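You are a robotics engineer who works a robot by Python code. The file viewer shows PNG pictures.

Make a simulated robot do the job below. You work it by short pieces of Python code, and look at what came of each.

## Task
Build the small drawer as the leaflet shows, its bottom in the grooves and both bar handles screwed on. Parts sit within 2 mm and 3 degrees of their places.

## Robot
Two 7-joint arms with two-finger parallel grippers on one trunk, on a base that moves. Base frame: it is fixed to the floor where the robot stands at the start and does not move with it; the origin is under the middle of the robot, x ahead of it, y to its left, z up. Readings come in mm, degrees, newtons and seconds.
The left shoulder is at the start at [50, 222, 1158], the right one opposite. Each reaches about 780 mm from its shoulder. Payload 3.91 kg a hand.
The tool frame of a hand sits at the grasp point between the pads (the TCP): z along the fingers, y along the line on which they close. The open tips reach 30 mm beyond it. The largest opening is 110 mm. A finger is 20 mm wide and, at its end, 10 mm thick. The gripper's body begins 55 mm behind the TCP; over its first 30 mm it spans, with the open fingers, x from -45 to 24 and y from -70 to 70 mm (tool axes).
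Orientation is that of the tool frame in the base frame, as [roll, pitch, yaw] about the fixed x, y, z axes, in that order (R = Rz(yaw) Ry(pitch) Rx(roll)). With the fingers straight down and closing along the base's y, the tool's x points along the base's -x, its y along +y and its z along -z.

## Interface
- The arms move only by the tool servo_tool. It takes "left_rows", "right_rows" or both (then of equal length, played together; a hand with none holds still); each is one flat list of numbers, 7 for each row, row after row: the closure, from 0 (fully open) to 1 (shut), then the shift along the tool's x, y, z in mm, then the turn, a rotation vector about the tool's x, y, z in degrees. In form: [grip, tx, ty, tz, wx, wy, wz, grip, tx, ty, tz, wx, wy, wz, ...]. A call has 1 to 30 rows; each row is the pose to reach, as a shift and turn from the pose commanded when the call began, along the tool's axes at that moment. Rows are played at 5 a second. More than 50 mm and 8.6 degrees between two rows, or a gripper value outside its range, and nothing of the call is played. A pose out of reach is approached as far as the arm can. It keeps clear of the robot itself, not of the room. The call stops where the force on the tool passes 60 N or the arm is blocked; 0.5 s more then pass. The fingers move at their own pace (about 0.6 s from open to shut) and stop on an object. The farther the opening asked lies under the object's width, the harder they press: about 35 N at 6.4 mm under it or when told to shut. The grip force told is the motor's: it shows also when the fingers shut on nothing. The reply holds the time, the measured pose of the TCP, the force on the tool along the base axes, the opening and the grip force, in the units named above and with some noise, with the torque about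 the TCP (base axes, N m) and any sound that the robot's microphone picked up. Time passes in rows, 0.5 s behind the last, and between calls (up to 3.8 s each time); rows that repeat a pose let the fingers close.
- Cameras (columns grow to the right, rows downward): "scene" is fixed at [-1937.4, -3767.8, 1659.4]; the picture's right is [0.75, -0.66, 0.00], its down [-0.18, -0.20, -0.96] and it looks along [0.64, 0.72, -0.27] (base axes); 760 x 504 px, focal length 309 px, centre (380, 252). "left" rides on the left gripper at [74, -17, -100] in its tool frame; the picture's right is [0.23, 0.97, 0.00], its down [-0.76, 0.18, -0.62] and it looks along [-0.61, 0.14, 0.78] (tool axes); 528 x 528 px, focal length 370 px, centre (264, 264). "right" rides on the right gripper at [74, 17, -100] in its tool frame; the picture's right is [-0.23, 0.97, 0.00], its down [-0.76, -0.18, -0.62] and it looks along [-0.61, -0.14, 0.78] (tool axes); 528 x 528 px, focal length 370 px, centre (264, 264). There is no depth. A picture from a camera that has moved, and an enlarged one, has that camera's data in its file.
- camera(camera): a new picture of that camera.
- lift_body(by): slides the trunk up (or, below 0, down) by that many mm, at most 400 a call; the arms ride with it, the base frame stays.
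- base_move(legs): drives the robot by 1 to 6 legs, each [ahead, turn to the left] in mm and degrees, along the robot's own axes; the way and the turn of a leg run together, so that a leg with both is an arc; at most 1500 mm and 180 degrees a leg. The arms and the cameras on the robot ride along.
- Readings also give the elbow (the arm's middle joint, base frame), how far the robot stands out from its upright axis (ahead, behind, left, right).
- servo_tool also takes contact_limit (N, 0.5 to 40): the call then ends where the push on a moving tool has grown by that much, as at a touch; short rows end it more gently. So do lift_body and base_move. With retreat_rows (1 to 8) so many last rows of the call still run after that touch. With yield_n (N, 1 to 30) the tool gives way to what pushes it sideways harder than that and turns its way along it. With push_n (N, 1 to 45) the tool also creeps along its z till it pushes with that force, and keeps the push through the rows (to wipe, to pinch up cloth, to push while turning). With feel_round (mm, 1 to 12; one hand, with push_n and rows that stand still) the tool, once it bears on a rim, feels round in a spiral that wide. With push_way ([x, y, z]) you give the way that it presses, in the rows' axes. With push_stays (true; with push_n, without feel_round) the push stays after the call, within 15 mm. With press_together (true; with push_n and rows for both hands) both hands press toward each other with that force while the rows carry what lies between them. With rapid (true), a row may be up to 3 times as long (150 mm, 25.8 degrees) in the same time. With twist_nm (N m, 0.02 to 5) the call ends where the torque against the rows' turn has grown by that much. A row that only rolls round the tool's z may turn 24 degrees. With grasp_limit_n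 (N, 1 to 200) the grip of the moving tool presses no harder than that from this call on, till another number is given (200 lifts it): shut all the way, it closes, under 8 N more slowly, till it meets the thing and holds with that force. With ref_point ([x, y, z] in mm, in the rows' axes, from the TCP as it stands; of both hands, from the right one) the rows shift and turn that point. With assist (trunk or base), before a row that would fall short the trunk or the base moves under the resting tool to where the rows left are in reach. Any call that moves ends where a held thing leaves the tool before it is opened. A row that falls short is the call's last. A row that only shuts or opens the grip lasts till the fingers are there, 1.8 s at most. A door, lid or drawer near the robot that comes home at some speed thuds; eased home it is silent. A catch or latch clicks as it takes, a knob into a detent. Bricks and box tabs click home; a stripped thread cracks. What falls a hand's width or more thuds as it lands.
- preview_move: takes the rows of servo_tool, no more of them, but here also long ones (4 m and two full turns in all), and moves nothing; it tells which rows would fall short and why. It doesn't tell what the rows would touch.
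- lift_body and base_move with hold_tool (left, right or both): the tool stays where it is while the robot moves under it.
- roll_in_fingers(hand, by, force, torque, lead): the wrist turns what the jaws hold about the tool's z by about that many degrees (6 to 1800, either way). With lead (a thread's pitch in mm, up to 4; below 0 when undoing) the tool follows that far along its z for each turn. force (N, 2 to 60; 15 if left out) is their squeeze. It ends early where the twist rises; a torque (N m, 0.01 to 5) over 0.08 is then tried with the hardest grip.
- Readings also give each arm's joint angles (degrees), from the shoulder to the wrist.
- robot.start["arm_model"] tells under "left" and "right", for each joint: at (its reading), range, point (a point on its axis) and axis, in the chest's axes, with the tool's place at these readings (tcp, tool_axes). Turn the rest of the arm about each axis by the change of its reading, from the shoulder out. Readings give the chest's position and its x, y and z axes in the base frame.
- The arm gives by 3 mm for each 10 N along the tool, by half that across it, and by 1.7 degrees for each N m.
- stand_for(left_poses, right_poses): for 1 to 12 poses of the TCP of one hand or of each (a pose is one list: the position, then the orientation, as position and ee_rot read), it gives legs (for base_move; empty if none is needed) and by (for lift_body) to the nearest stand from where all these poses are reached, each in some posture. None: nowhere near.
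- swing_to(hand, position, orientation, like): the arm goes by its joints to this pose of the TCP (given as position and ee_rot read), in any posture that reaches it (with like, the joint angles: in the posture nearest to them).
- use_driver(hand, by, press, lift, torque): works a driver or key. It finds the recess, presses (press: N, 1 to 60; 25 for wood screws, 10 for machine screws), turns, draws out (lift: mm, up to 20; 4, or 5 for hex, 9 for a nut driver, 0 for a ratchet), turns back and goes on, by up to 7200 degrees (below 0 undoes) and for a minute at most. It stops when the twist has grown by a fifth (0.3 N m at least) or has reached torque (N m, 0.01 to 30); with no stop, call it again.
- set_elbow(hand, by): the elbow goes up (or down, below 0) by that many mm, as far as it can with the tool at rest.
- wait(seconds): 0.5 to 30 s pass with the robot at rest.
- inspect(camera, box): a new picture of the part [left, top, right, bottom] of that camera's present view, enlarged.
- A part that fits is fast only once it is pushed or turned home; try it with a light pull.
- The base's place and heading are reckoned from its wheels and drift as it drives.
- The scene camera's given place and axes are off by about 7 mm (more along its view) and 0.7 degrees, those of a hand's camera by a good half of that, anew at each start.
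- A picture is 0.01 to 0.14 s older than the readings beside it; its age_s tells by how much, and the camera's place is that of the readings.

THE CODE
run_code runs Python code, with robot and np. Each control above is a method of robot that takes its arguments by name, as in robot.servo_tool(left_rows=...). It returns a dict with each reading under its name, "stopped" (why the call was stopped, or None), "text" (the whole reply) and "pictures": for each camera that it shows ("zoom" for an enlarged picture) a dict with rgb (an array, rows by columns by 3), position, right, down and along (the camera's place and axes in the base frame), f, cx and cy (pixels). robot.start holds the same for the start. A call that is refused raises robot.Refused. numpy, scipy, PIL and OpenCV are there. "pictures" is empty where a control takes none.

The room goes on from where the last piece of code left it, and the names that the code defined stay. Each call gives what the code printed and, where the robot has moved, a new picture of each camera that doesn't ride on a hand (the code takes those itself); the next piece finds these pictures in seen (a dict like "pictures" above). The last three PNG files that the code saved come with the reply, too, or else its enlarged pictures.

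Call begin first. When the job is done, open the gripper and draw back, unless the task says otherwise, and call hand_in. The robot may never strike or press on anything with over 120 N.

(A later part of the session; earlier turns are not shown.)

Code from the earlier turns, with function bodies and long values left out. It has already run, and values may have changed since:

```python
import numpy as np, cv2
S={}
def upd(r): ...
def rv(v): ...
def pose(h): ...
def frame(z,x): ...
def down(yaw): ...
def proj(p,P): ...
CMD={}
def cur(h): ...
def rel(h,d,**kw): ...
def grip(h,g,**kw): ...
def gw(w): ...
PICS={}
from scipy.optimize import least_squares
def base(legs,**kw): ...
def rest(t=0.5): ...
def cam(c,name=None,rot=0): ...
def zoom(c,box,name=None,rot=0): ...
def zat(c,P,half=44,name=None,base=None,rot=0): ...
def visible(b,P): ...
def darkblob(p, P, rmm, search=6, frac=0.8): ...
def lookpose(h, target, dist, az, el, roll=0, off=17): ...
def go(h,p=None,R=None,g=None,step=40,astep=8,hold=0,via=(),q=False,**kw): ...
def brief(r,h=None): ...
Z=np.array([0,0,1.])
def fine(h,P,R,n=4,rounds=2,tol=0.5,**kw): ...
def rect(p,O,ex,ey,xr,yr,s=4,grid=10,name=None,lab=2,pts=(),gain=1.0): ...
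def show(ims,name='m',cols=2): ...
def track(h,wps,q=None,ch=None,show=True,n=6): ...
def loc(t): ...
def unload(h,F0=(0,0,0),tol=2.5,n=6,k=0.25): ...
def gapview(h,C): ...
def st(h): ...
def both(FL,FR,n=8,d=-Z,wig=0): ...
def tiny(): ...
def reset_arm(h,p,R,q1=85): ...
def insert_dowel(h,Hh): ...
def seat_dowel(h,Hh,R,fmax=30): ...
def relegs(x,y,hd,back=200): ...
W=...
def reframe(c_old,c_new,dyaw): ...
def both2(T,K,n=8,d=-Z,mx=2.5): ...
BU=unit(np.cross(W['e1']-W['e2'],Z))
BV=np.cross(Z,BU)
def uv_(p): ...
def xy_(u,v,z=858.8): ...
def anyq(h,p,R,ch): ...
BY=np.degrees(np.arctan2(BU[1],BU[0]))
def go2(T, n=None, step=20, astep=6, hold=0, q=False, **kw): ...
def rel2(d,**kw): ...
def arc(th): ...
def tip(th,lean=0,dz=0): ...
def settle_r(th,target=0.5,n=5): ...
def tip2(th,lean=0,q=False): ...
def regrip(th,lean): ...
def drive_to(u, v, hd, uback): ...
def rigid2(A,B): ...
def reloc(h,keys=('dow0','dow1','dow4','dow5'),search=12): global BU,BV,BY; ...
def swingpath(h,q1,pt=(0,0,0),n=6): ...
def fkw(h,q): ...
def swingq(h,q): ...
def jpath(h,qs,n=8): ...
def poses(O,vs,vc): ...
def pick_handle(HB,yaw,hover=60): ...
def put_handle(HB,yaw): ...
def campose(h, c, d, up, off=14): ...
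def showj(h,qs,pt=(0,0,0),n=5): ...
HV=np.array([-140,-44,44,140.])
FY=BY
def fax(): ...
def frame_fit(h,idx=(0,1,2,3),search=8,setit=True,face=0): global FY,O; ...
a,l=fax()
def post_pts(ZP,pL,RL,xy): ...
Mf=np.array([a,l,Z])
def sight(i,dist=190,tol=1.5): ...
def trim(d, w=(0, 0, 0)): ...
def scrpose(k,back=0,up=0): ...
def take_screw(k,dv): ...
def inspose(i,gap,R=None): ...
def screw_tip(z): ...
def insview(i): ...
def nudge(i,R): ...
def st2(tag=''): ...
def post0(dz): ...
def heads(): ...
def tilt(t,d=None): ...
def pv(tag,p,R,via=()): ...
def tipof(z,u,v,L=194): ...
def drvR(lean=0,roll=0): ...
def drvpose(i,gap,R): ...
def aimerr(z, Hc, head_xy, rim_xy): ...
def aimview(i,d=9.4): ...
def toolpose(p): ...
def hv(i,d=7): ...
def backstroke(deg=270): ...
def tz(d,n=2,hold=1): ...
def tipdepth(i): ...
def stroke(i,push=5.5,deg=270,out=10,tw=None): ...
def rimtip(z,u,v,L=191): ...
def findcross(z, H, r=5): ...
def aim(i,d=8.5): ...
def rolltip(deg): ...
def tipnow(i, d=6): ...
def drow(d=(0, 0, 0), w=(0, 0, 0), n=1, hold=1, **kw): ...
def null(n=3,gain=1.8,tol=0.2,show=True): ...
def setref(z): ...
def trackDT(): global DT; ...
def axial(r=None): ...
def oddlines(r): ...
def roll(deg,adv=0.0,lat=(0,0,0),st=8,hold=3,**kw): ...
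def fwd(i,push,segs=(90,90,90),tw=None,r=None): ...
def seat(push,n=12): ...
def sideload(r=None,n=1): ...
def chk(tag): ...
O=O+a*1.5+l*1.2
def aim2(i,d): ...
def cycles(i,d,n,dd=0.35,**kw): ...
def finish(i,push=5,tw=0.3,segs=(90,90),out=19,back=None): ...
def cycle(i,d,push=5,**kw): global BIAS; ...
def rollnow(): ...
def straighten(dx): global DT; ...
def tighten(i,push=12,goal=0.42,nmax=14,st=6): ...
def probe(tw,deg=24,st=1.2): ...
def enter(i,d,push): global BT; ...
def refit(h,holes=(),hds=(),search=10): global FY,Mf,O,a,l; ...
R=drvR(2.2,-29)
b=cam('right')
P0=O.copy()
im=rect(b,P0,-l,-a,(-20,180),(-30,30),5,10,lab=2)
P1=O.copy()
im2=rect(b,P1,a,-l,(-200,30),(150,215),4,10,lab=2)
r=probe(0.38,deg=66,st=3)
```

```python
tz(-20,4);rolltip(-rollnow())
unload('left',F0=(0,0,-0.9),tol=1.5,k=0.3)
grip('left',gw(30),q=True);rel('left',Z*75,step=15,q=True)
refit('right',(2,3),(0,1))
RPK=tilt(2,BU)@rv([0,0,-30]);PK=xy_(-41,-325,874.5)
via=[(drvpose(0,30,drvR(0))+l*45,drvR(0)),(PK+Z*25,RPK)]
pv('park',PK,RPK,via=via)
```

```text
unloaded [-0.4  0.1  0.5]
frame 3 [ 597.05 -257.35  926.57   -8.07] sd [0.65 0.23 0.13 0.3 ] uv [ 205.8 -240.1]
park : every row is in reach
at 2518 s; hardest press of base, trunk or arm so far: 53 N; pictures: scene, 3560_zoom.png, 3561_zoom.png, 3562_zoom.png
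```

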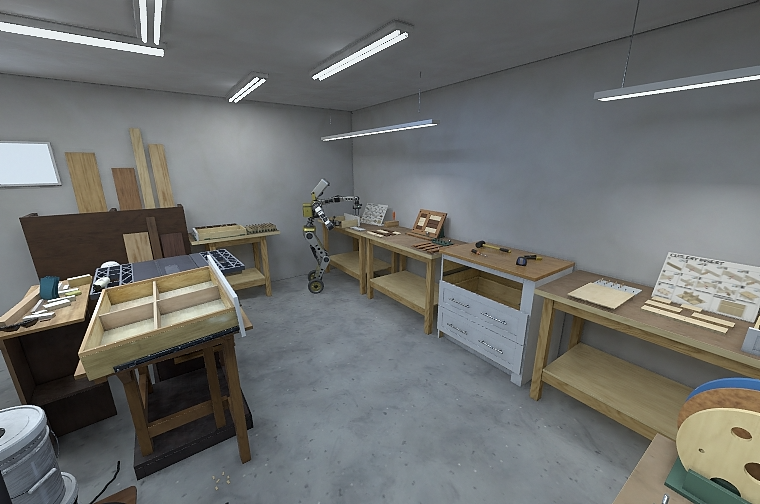

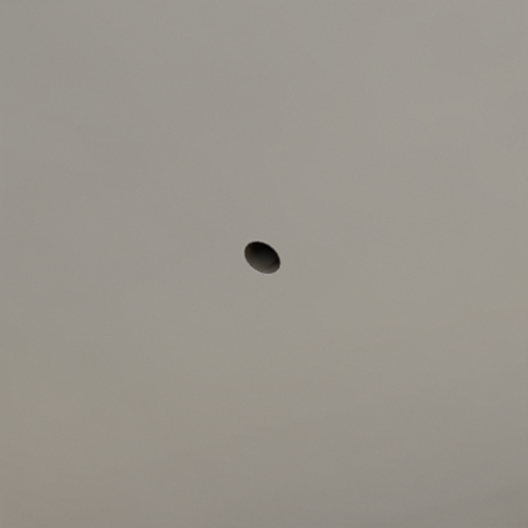

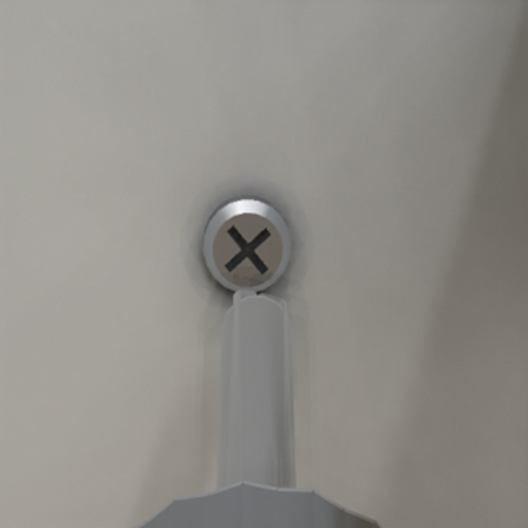

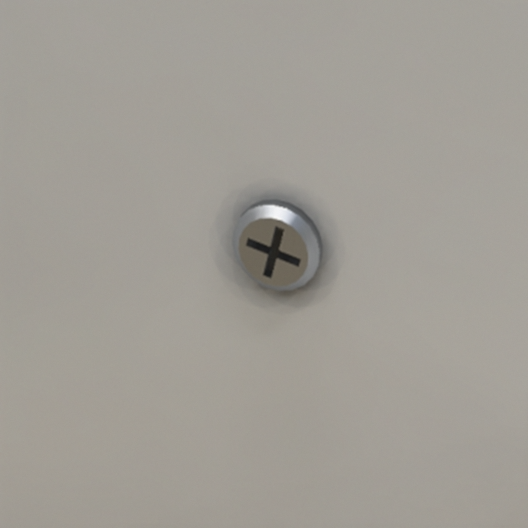

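```python
go('right',PK+Z*25,RPK,via=via[:1],q=True,step=15)
rest();b=cam('right')
show([b,rect(b,xy_(0,-325),-BV,-BU,(-120,120),(-60,60),3,10,lab=2)])
```

```text
at 2520 s; hardest press of base, trunk or arm so far: 53 N; pictures: scene, m.png
```

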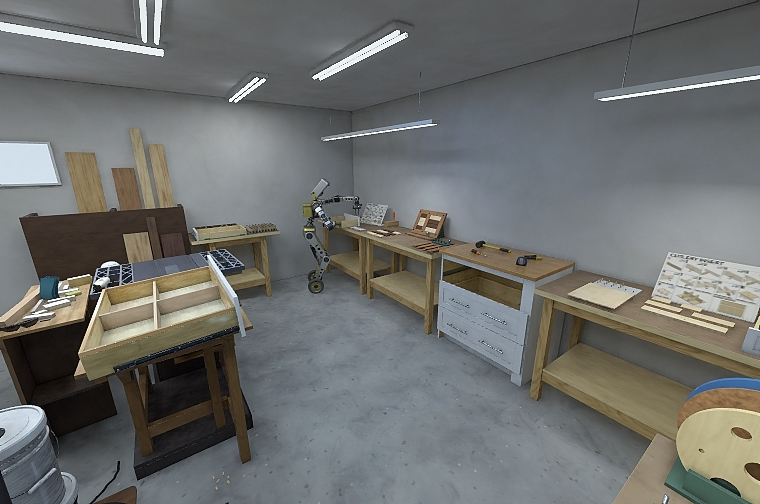

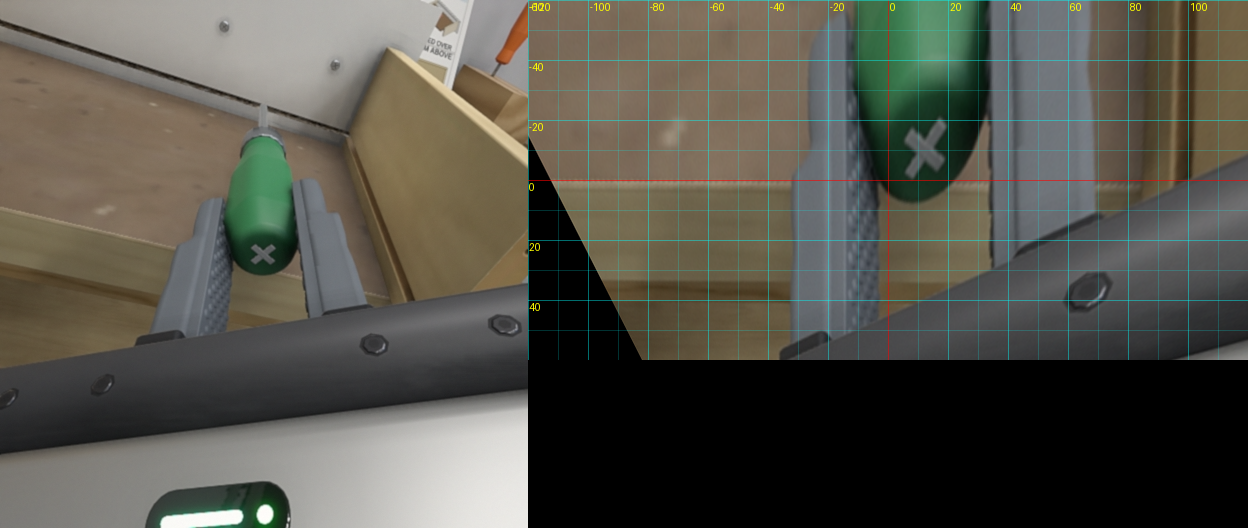

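```python
go('right',PK+Z*6,RPK,step=6,q=True)
r=go('right',PK-Z*3,RPK,step=1,contact_limit=1.5)
r=rest(0.6);brief(r,'right');print(uv_(pose('right')[0]))
```

```text
R [343.5, -320.8, 876.1] [93.4, -60.2, 82.0] F [0.4, 0.0, 1.3] T [0.0, -0.01, -0.01] w 26.5 g 33.7
   >> stopped in row 6 (right hand): the force on the tool changed by as much as was asked; the commanded pose now lies on the row's line, as far along as the tool got
R [343.9, -321.0, 875.9] [92.9, -60.1, 82.5] F [-0.9, 0.5, 2.2] T [0.04, -0.09, 0.03] w 26.5 g 34.3
[ -40.91 -325.33]
at 2524 s; hardest press of base, trunk or arm so far: 53 N; pictures: scene
```

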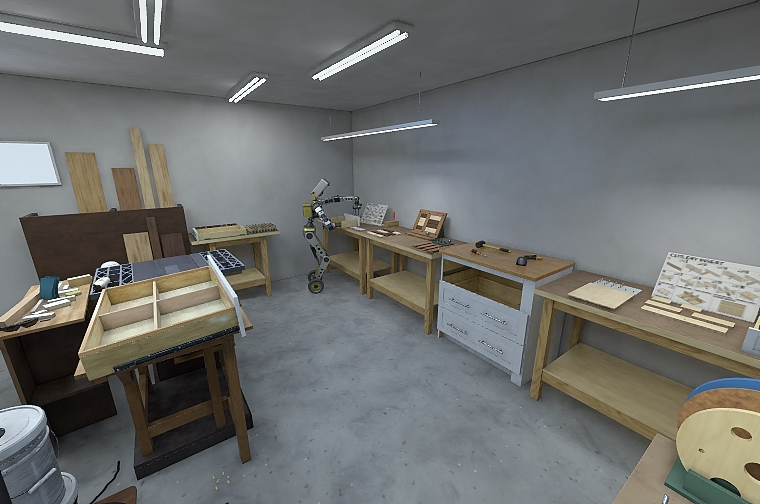

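```python
rel('right',Z*0.5,q=True)
for w in (30,36,48): grip('right',gw(w),q=True)
rest(1.0);b=cam('right');zn3=zoom('right',[180,120,350,290])
r=rel('right',Z*40,step=8,contact_limit=3);rest();PICS['park']=b2=cam('right')
show([b,zn3,b2],cols=3)
```

```text
R [343.4, -321.5, 915.9] [93.3, -60.0, 82.1] F [1.2, -0.4, -0.2] T [-0.01, -0.02, 0.01] w 47.9 g 0.0
at 2530 s; hardest press of base, trunk or arm so far: 53 N; pictures: scene, m.png
```

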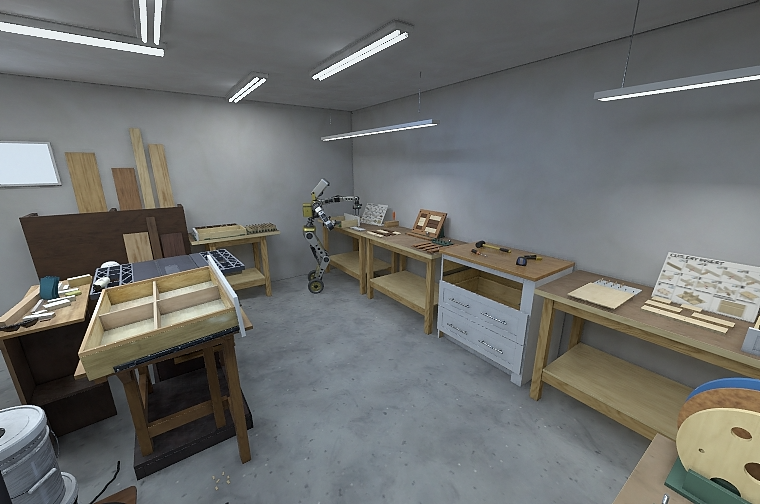

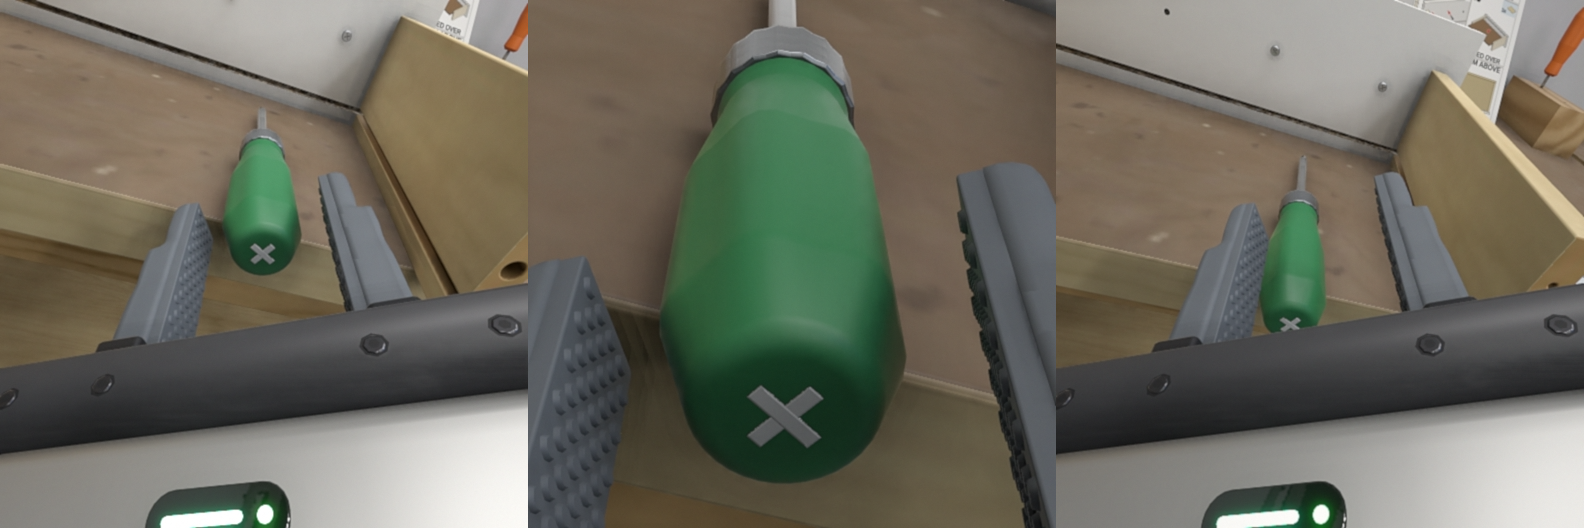

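```python
wps=[(xy_(-20,-325,950),tilt(22,BU)),(xy_(50,-330,1000),tilt(42,BU)),(xy_(70,-340,1060),tilt(48,BU))]
print(track('right',wps))
go('right',*wps[-1],via=wps[:-1],q=True,step=25,g=gw(22))
rest();bl=cam('left')
T=xy_(400,180,860)
P,R=lookpose('left',T,430,BY+35,50,0)
print(uv_(P),P[2]);print(track('left',[(xy_(220,-250,1120),cur('left')[1]),(P,R)]))
show([bl])
```

```text
[ 365. -322.  950.] m3 [  34.   29.  -81.  141.  -23.  -85. -115.] [  86. -561.  931.]
    [ 434. -333. 1000.] m7 [  50.   15.  -61.  128.   19. -101. -127.] [ 182. -538.  973.]
    [ 453. -345. 1060.] m5 [  60.    9.  -51.  120.   33. -110. -131.] [ 224. -528. 1014.]
(np.True_, array([  59.57,    9.43,  -51.14,  120.37,   32.67, -109.83, -130.83]))
[219.02  32.53] 1072.8735850116964
    [ 610. -268. 1120.] m16 [113.  24. -99.  65. -71.  99. -28.] [ 490.  -13. 1259.]
    [ 634.   13. 1073.] m11 [ 121.   71. -119.  127. -136.  104.  107.] [ 431.  213. 1202.]
(np.True_, array([ 120.73,   71.01, -119.28,  127.26, -136.18,  104.12,  106.64]))
at 2534 s; hardest press of base, trunk or arm so far: 53 N; pictures: scene, m.png
```

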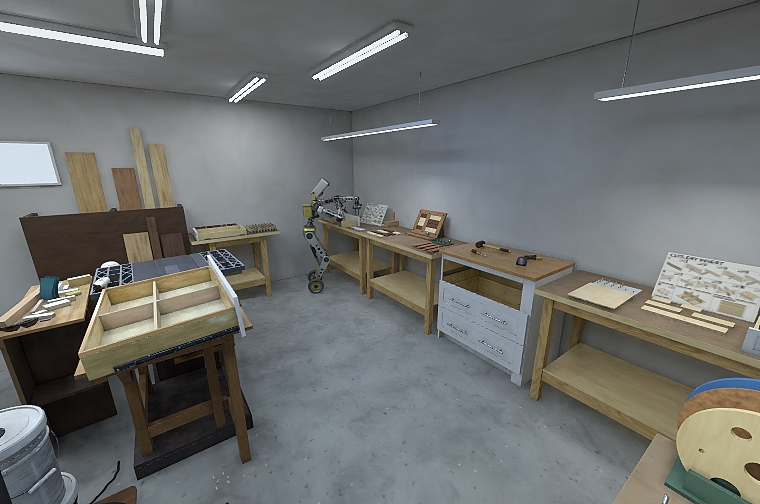

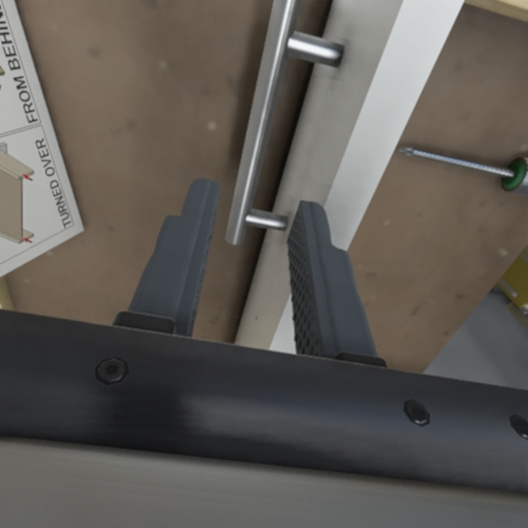

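```python
R=rv(-BV*12)@down(BY-90)
wps=[(xy_(235,-300,1080),cur('left')[1]),(xy_(260,-100,1100),down(BY-90)),(xy_(320,90,1110),R)]
print(track('left',wps))
go('left',*wps[-1],via=wps[:-1],q=True,step=30)
rest();bl=cam('left');PICS['sv1']=bl
im=rect(bl,xy_(0,0,865),-BV,-BU,(-420,60),(-640,0),1.5,50,lab=1)
show([bl,im]);print(S['left_elbow'])
```

```text
[ 621. -320. 1080.] m19 [ 107.   14. -101.   52.  -73.   96.  -31.] [ 486.  -68. 1237.]
    [ 663. -122. 1100.] m16 [ 114.   46. -103.   74.  -75.   99.  -40.] [ 486.   99. 1239.]
    [ 739.   62. 1110.] m16 [ 118.   64. -104.   67.  -88.   94.  -66.] [ 449.  185. 1218.]
(np.True_, array([ 118.38,   64.2 , -104.39,   67.06,  -88.23,   94.2 ,  -66.04]))
[445.4, 187.8, 1219.4]
at 2538 s; hardest press of base, trunk or arm so far: 53 N; pictures: scene, m.png
```

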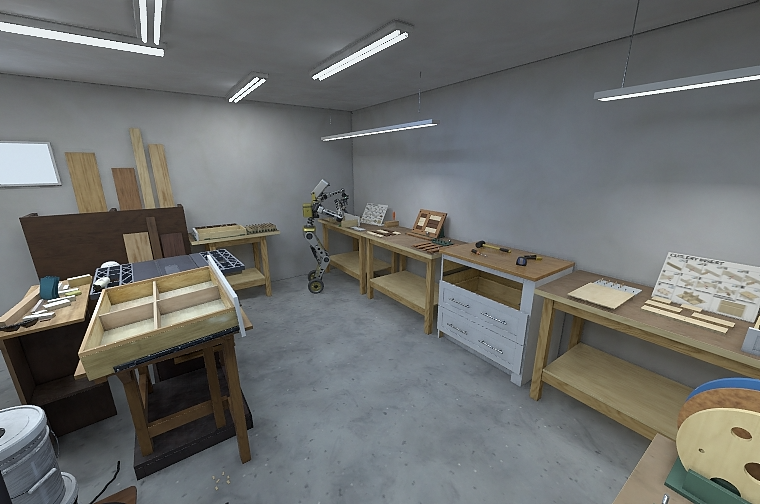

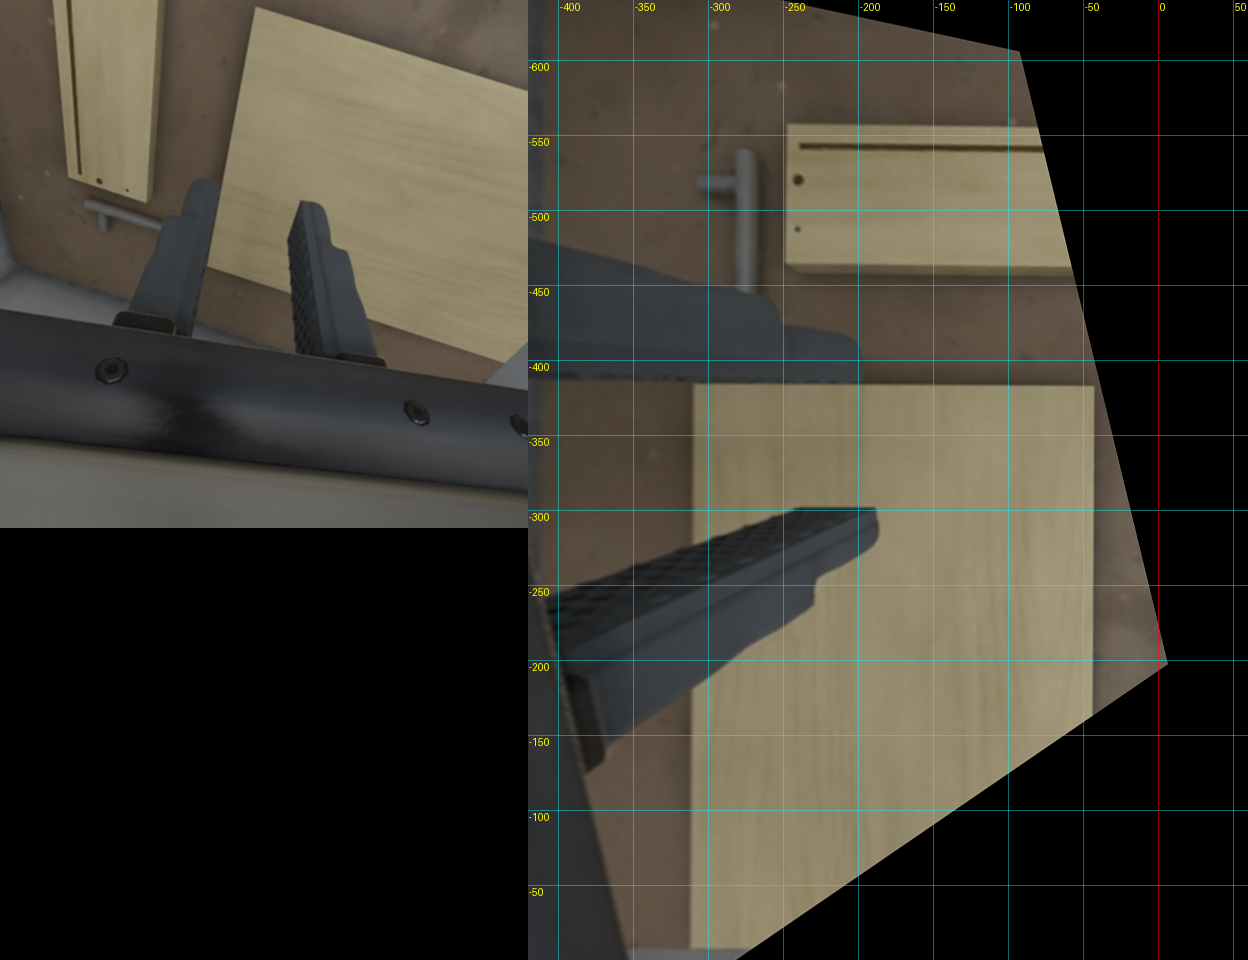

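```python
W['h2']=xy_(473,275,864.8);W['O']=O.copy();W['dbutt']=xy_(-43.5,-325,875)
wps=[(xy_(200,0,1120),down(BY-90)),(xy_(110,-40,1110),down(BY-90))]
print(track('left',wps));go('left',*wps[-1],via=wps[:-1],q=True,step=30)
def zig(u,v,hd,h1,ub=-400):
    x0,y0,h0=S['robot x, y, heading'];u0,v0=uv_([x0,y0]);h0-=BY;d=lambda h:np.array([np.cos(np.radians(h)),np.sin(np.radians(h))])
    b0=max(0,(u0-ub)/d(h0)[0]);P=np.array([u0,v0])-b0*d(h0)
    s=np.linalg.solve(np.column_stack([d(h1),d(hd)]),np.array([u,v])-P);print('turn points',P.round(0),(P+s[0]*d(h1)).round(0))
    return [[round(float(p),1),round(float(q),1)] for p,q in ([[-b0,0]] if b0>3 else [])+[[0,h1-h0],[s[0],0],[0,hd-h1],[s[1],0]]]
legs=zig(-268,-25,-23,-80);print(legs)
r=base(legs);print(uv_(r['robot x, y, heading'][:2]))
rest();show([cam('left'),cam('right')])
```

```text
[ 612.  -18. 1120.] m8 [ 123.   66. -103.   93.  -76.  107.  -40.] [ 439.  196. 1222.]
    [ 519.  -50. 1110.] m9 [ 126.   70. -101.  115.  -69.  105.  -20.] [ 427.  211. 1217.]
(np.True_, array([ 125.86,   69.6 , -101.  ,  114.87,  -68.92,  105.25,  -20.49]))
turn points [-400. -159.] [-436.   46.]
[[-70.0, 0.0], [0.0, -57.5], [-208.1, 0.0], [0.0, 57.0], [182.7, 0.0]]
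L [449.2, 102.8, 1109.8] [-180.0, -0.1, -105.4] F [0.7, 0.2, 0.5] T [0.02, 0.0, -0.01] w 29.9 g 0.0
R [334.8, -174.5, 1058.8] [-179.8, -41.6, -15.3] F [0.6, -0.1, 0.2] T [0.0, -0.01, 0.01] w 21.5 g 0.1
   >> stopped in leg 4: the robot was blocked (the scanner: something stands in an arm's way); the commanded pose is now the measured one
base [-14.7, 81.2, -38.0] [-13.8, 80.1, 1154.6] [465.0, 293.0, 560.0, 333.0]
[-432.87   44.43]
at 2552 s; hardest press of base, trunk or arm so far: 53 N; pictures: scene, m.png
```

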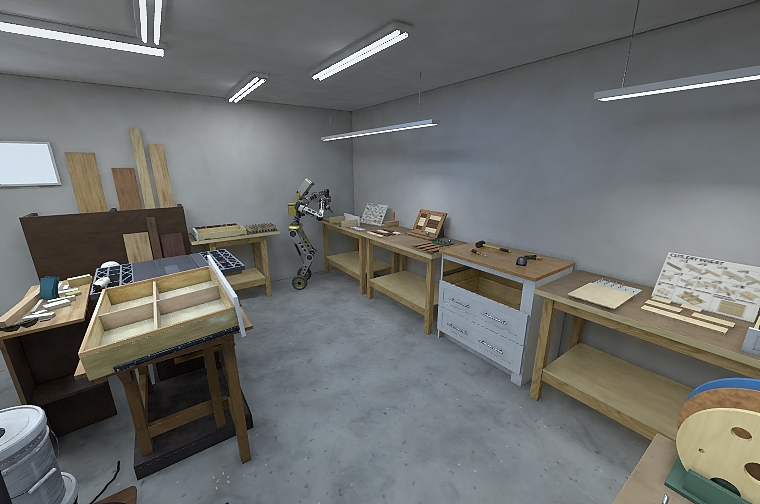

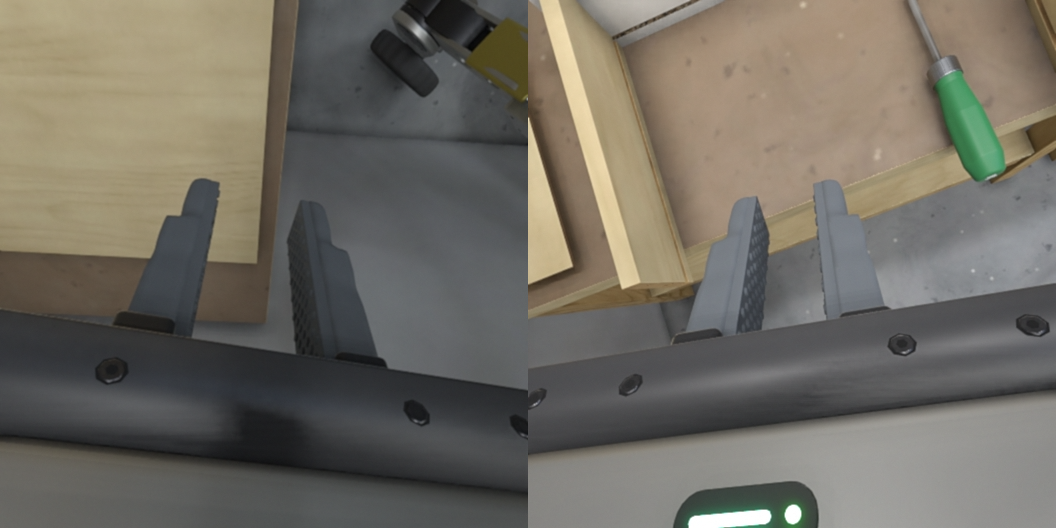

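```python
print(S['left_elbow'],S['left_joint angles'])
R=cur('left')[1];wps=[(np.array([480,-30,1100.]),R)]
track('left',wps);go('left',*wps[-1],q=True,step=30);print(S['left_elbow'],S['stands out'])
r=upd(robot.set_elbow(hand='left',by=60));CMD.pop('left',None);print(r['left_elbow'],r['left_joint angles'],r['stands out'],oddlines(r))
```

```text
[412.0, 378.1, 1214.2] [122.6, 70.2, -97.8, 115.8, -69.6, 105.5, -19.5]
    [ 480.  -30. 1100.] m13 [ 115.   45. -100.   94.  -72.   97.  -19.] [ 444.  254. 1248.]
[445.9, 252.3, 1246.3] [526.0, 293.0, 486.0, 334.0]
[418.7, 253.0, 1300.5] [132.1, 40.3, -123.7, 93.6, -59.2, 85.1, -24.6] [526.0, 293.0, 476.0, 333.0] []
at 2555 s; hardest press of base, trunk or arm so far: 53 N; pictures: scene
```

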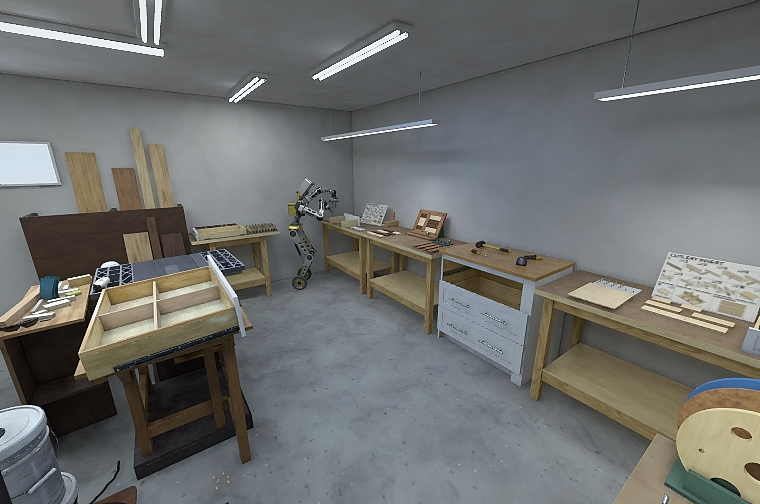

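```python
r=base([[0,10],[178,0]]);print(uv_(r['robot x, y, heading'][:2]),r['left_elbow'],r['right_elbow'])
rest();show([cam('left'),cam('right')]);print(uv_(pose('left')[0]),uv_(pose('right')[0]))
```

```text
L [646.7, -25.3, 1101.3] [179.9, -0.3, -95.3] F [-0.1, 0.4, -0.4] T [0.0, 0.03, -0.02] w 29.9 g 0.1
R [526.6, -193.8, 1057.9] [-179.9, -41.5, -5.3] F [0.4, 0.2, 0.4] T [-0.02, 0.02, 0.01] w 21.5 g 0.0
base [138.8, -1.6, -28.1] [139.1, -2.5, 1152.2] [526.0, 293.0, 476.0, 333.0]
[-272.8   -24.82] [535.7, 241.7, 1306.4] [293.4, -386.0, 1026.9]
[235.36  -4.7 ] [ 130.25 -182.93]
at 2558 s; hardest press of base, trunk or arm so far: 53 N; pictures: scene, m.png
```

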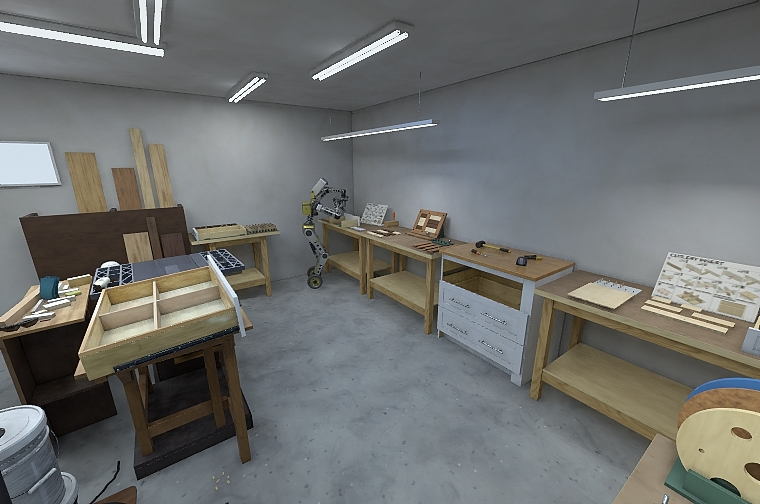

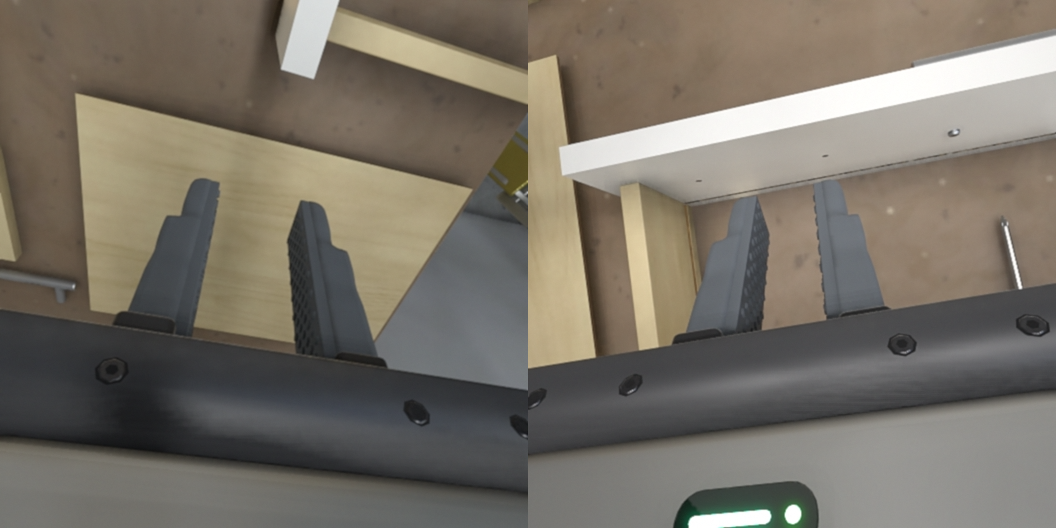

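```python
t=28;zt_=BU*np.sin(np.radians(t))-Z*np.cos(np.radians(t))
RA=frame(zt_,-BU);RB=frame(zt_,BU);H2=W['h2']
def hp(H,R,up=0): # TCP for the bar's axis at H, fingertip corner 1.5 above the bench
    return H-R[:,2]*((31.5*np.cos(np.radians(t))+10*np.sin(np.radians(t))-4.5)/np.cos(np.radians(t)))+Z*up
HL=xy_(330,-100,864.8)
for nm,R in (('A',RA),('B',RB)):
    print(nm);RL_=rv(Z*90)@R
    track('left',[(xy_(330,150,1060),down(BY-90+(45 if nm=='B' else -45))),(hp(H2,R,70),R),(hp(H2,R),R),(hp(H2,R,70),R),(xy_(350,60,1000),rv(Z*45)@R),(hp(HL,RL_,60),RL_),(hp(HL,RL_),RL_)])
print(RA.T@(H2-hp(H2,RA)))
```

```text
A
    [ 754.  121. 1060.] m22 [ 125.   56. -125.   78.  -71.   90.  -96.] [ 535.  308. 1245.]
    [893. 234. 963.] m14 [ 108.   64. -125.   63.  -85.   51. -158.] [ 536.  332. 1187.]
    [893. 234. 893.] m15 [  98.   62. -126.   59.  -82.   41. -157.] [ 546.  320. 1163.]
    [893. 234. 963.] m14 [ 108.   64. -125.   63.  -85.   51. -158.] [ 536.  332. 1187.]
    [ 767.   29. 1000.] m16 [ 116.   38. -128.   86.  -94.   81.  -68.] [ 567.  215. 1249.]
    [ 732. -143.  953.] m-1 [  88.  -14. -124.    2.  -78.  104.  -53.] [ 521.  -17. 1151.]
    [ 732. -143.  893.] m-1 [  89.   -4. -124.   27.  -76.   95.  -39.] [ 482.  -48. 1090.]
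B
    [ 754.  121. 1060.] m11 [ 131.   53. -136.   78.  -65.   85.   -7.] [ 530.  302. 1266.]
    [893. 234. 963.] m6 [ 116.   60. -141.   63.  -75.   46.   21.] [ 538.  323. 1208.]
    [893. 234. 893.] m6 [ 105.   58. -140.   59.  -73.   37.   21.] [ 550.  309. 1180.]
    [893. 234. 963.] m6 [ 116.   60. -141.   63.  -75.   46.   21.] [ 538.  323. 1208.]
    [ 767.   29. 1000.] m0 [ 124.   32. -142.   86.  -85.   72.  112.] [ 555.  194. 1283.]
    [ 732. -143.  953.] m-1 [  88.  -14. -137.    2.  -65.  103.  127.] [ 519.  -20. 1156.]
    [ 732. -143.  893.] m-1 [  91.   -6. -137.   25.  -62.   93.  139.] [ 481.  -46. 1079.]
[ 0.    0.   31.72]
at 2558 s; hardest press of base, trunk or arm so far: 53 N; pictures: none, as the robot has not moved
```

```python
go('left',xy_(330,100,1060),down(BY-135),q=True,step=25,g=gw(24));print(S['left_elbow'],S['left_joint angles'])
if S['left_elbow'][1]<330:
    R=rv(Z*15)@frame(BU*np.sin(np.radians(20))-Z*np.cos(np.radians(20)),-BU)
    go('left',xy_(420,200,1000),R,q=True,step=25);print(S['left_elbow'],S['left_joint angles'])
rest();show([cam('left')])
```

```text
[548.8, 279.4, 1254.6] [122.5, 50.0, -123.1, 77.4, -68.6, 88.1, -90.7]
[544.1, 309.0, 1214.5] [114.8, 57.7, -124.9, 72.0, -89.2, 68.5, -128.9]
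at 2562 s; hardest press of base, trunk or arm so far: 53 N; pictures: scene, m.png
```

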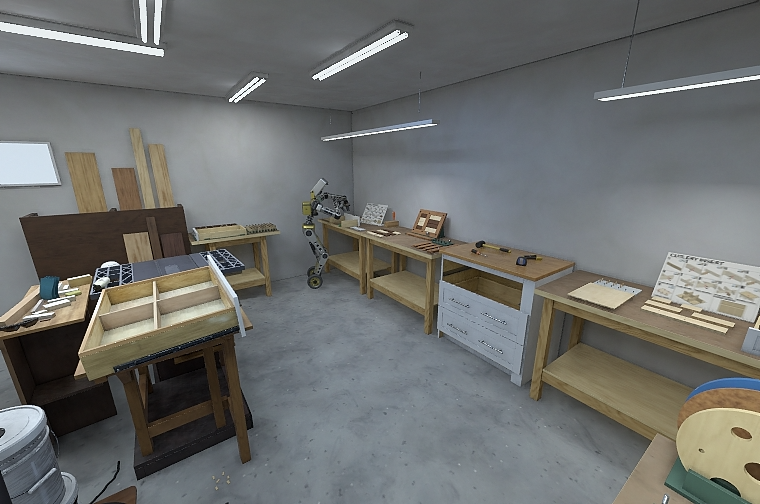

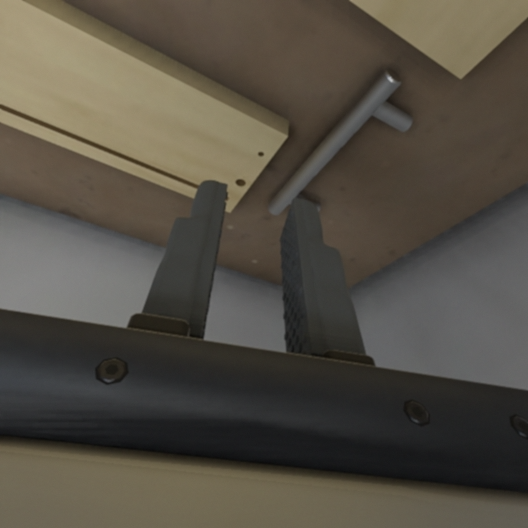

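```python
b1=cam('left');z1=zat('left',H2,110,base=b1)
im1=rect(z1,H2,BU,-BV,(-85,85),(-45,45),5,10,lab=2,gain=1.5)
go('left',hp(H2,RA,75)-BU*25,RA,q=True,step=20);print(S['left_elbow'],S['left_joint angles'])
rest();b2=cam('left');z2=zat('left',H2,130,base=b2)
im2=rect(z2,H2,BU,-BV,(-85,85),(-45,45),5,10,lab=2,gain=1.5)
show([im1,im2,b2],cols=2)
```

```text
[518.3, 358.7, 1184.4] [111.3, 70.0, -123.6, 72.1, -91.6, 54.2, -152.6]
at 2564 s; hardest press of base, trunk or arm so far: 53 N; pictures: scene, m.png
```

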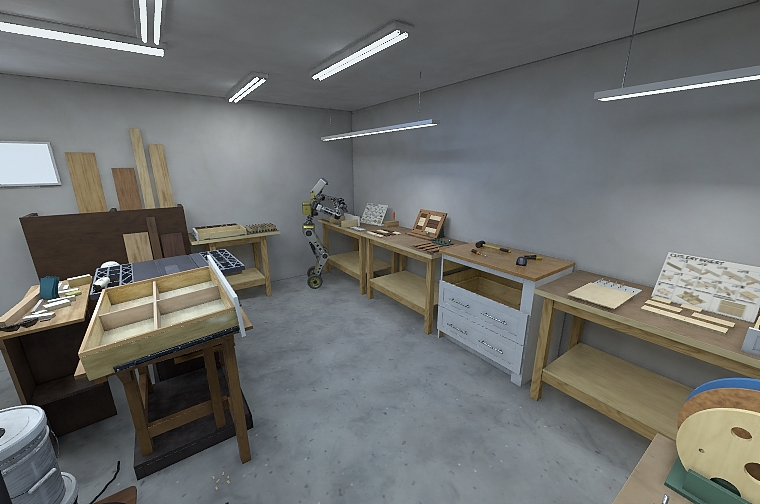

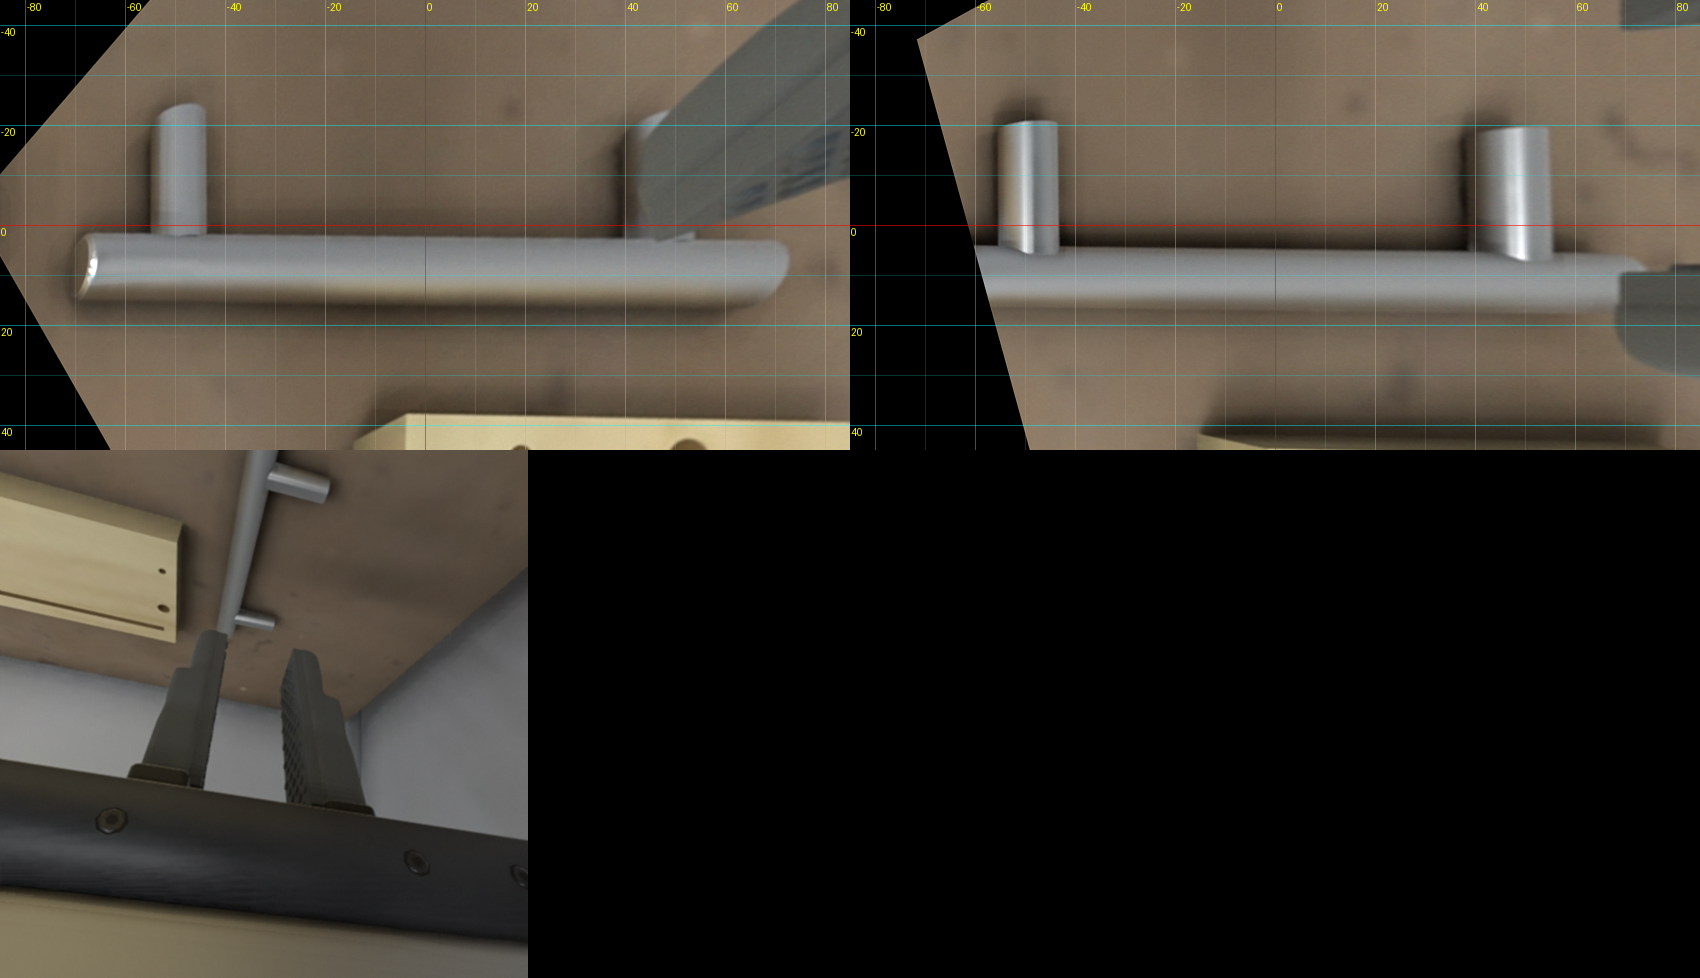

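```python
H2=H2-BV*10.3-BU*1;RA=rv(-Z*0.7)@RA
go('left',hp(H2,RA,40)-BU*4,RA,q=True,step=15);print(S['left_elbow'])
fine('left',hp(H2,RA,22),RA,n=3);print(S['left_elbow'])
r=go('left',hp(H2,RA,-2),RA,step=3,contact_limit=3);print('lowest corner',pose('left')[0][2]-31.5*np.cos(np.radians(t))-10*np.sin(np.radians(t)),S['left_elbow'])
rest();show([cam('left')])
```

```text
[536.8, 330.9, 1177.9]
fine left last err [ 0.15 -0.25  0.23] 0.43 deg
[540.5, 324.3, 1167.6]
L [891.1, 224.9, 891.1] [179.8, 27.9, 174.1] F [-0.6, 1.3, 2.8] T [-0.02, 0.03, -0.02] w 23.9 g 0.2
lowest corner 858.5924351970849 [547.7, 319.7, 1160.0]
at 2576 s; hardest press of base, trunk or arm so far: 53 N; pictures: scene, m.png
```

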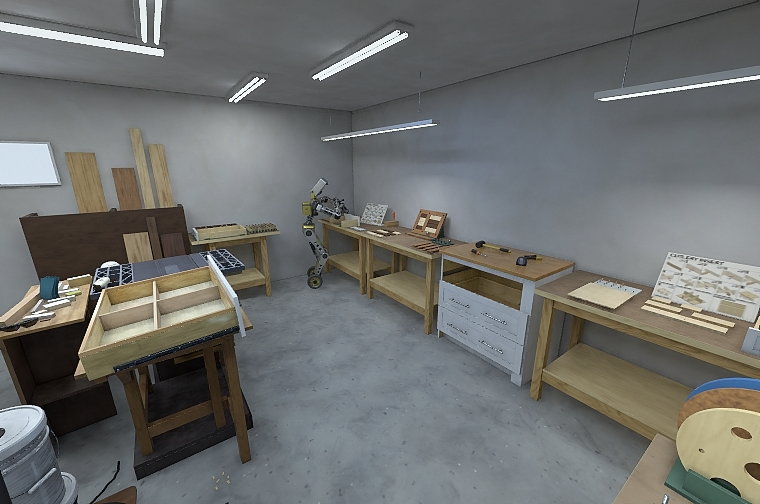

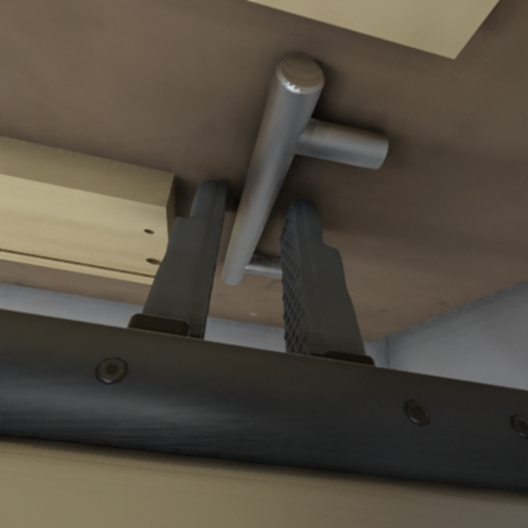

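```python
rel('left',Z*1.6,q=True,hold=1)
r=grip('left',1.0,hold=3,grasp_limit_n=200)
r=rel('left',Z*12,step=3,hold=2);r=rest(1.5);brief(r,'left');show([cam('left')])
```

```text
L [890.6, 224.8, 892.1] [179.8, 27.9, 174.1] F [-1.0, 0.5, 0.7] T [0.01, -0.01, 0.01] w 10.9 g 35.1
L [890.4, 224.0, 903.7] [179.8, 27.8, 174.1] F [-0.8, 0.4, -2.0] T [-0.01, -0.01, -0.02] w 10.9 g 34.7
L [890.4, 223.8, 903.5] [179.8, 27.8, 174.1] F [0.7, 0.0, -1.0] T [-0.03, 0.02, 0.01] w 10.9 g 34.2
at 2580 s; hardest press of base, trunk or arm so far: 53 N; pictures: scene, m.png
```

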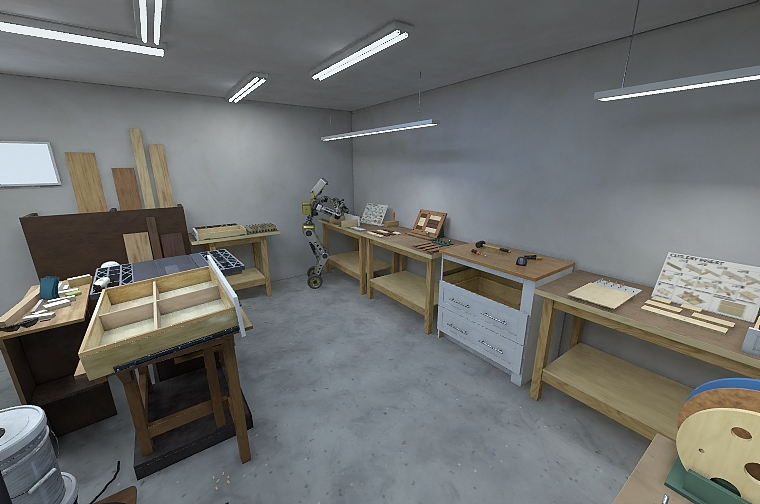

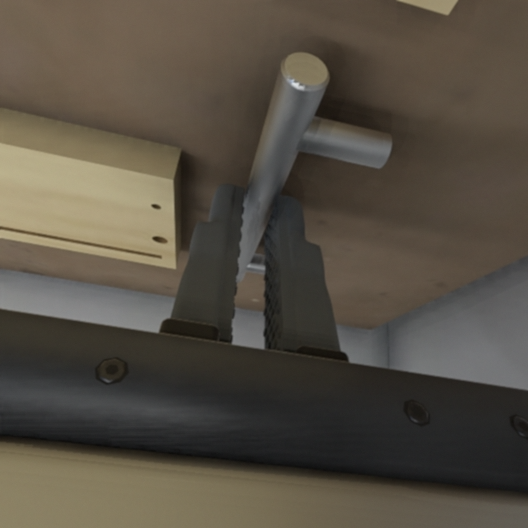

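```python
refit('right',(2,3),(),search=16);refit('right',(2,3),(1,))
HL=xy_(328,-45,864.8);RL_=rv(Z*(90+FY-BY+0.7))@RA
wps=[(hp(H2,RA,45),RA),(xy_(400,180,950),rv(Z*20)@RA),(xy_(355,50,950),rv(Z*65)@RA),(hp(HL,RL_,45),RL_),(hp(HL,RL_),RL_)]
ok,q=track('left',wps);print(ok);print('front outer face, left end',uv_(O+l*205+a*18))
```

```text
frame 2 [ 595.97 -263.    924.63   -7.04] sd [0.11 0.05 0.19 0.04] uv [ 205.2 -245.8]
frame 3 [ 595.98 -263.01  924.52   -7.05] sd [0.1  0.04 0.18 0.04] uv [ 205.2 -245.8]
    [891. 224. 938.] m16 [ 103.   64. -121.   63.  -87.   49. -156.] [ 539.  330. 1175.]
    [827. 144. 950.] m19 [ 112.   60. -128.   86. -106.   62. -106.] [ 544.  316. 1202.]
    [771.  19. 950.] m20 [ 105.   32. -123.   73.  -94.   86.  -53.] [ 582.  176. 1208.]
    [734. -88. 938.] m17 [  95.    9. -118.   44.  -83.   98.  -37.] [ 563.   54. 1171.]
    [734. -88. 893.] m21 [  90.    7. -120.   40.  -84.   94.  -37.] [ 560.   46. 1144.]
True
front outer face, left end [230.74 -41.61]
at 2581 s; hardest press of base, trunk or arm so far: 53 N; pictures: scene, 3648_zoom.png, 3649_zoom.png, 3650_zoom.png
```

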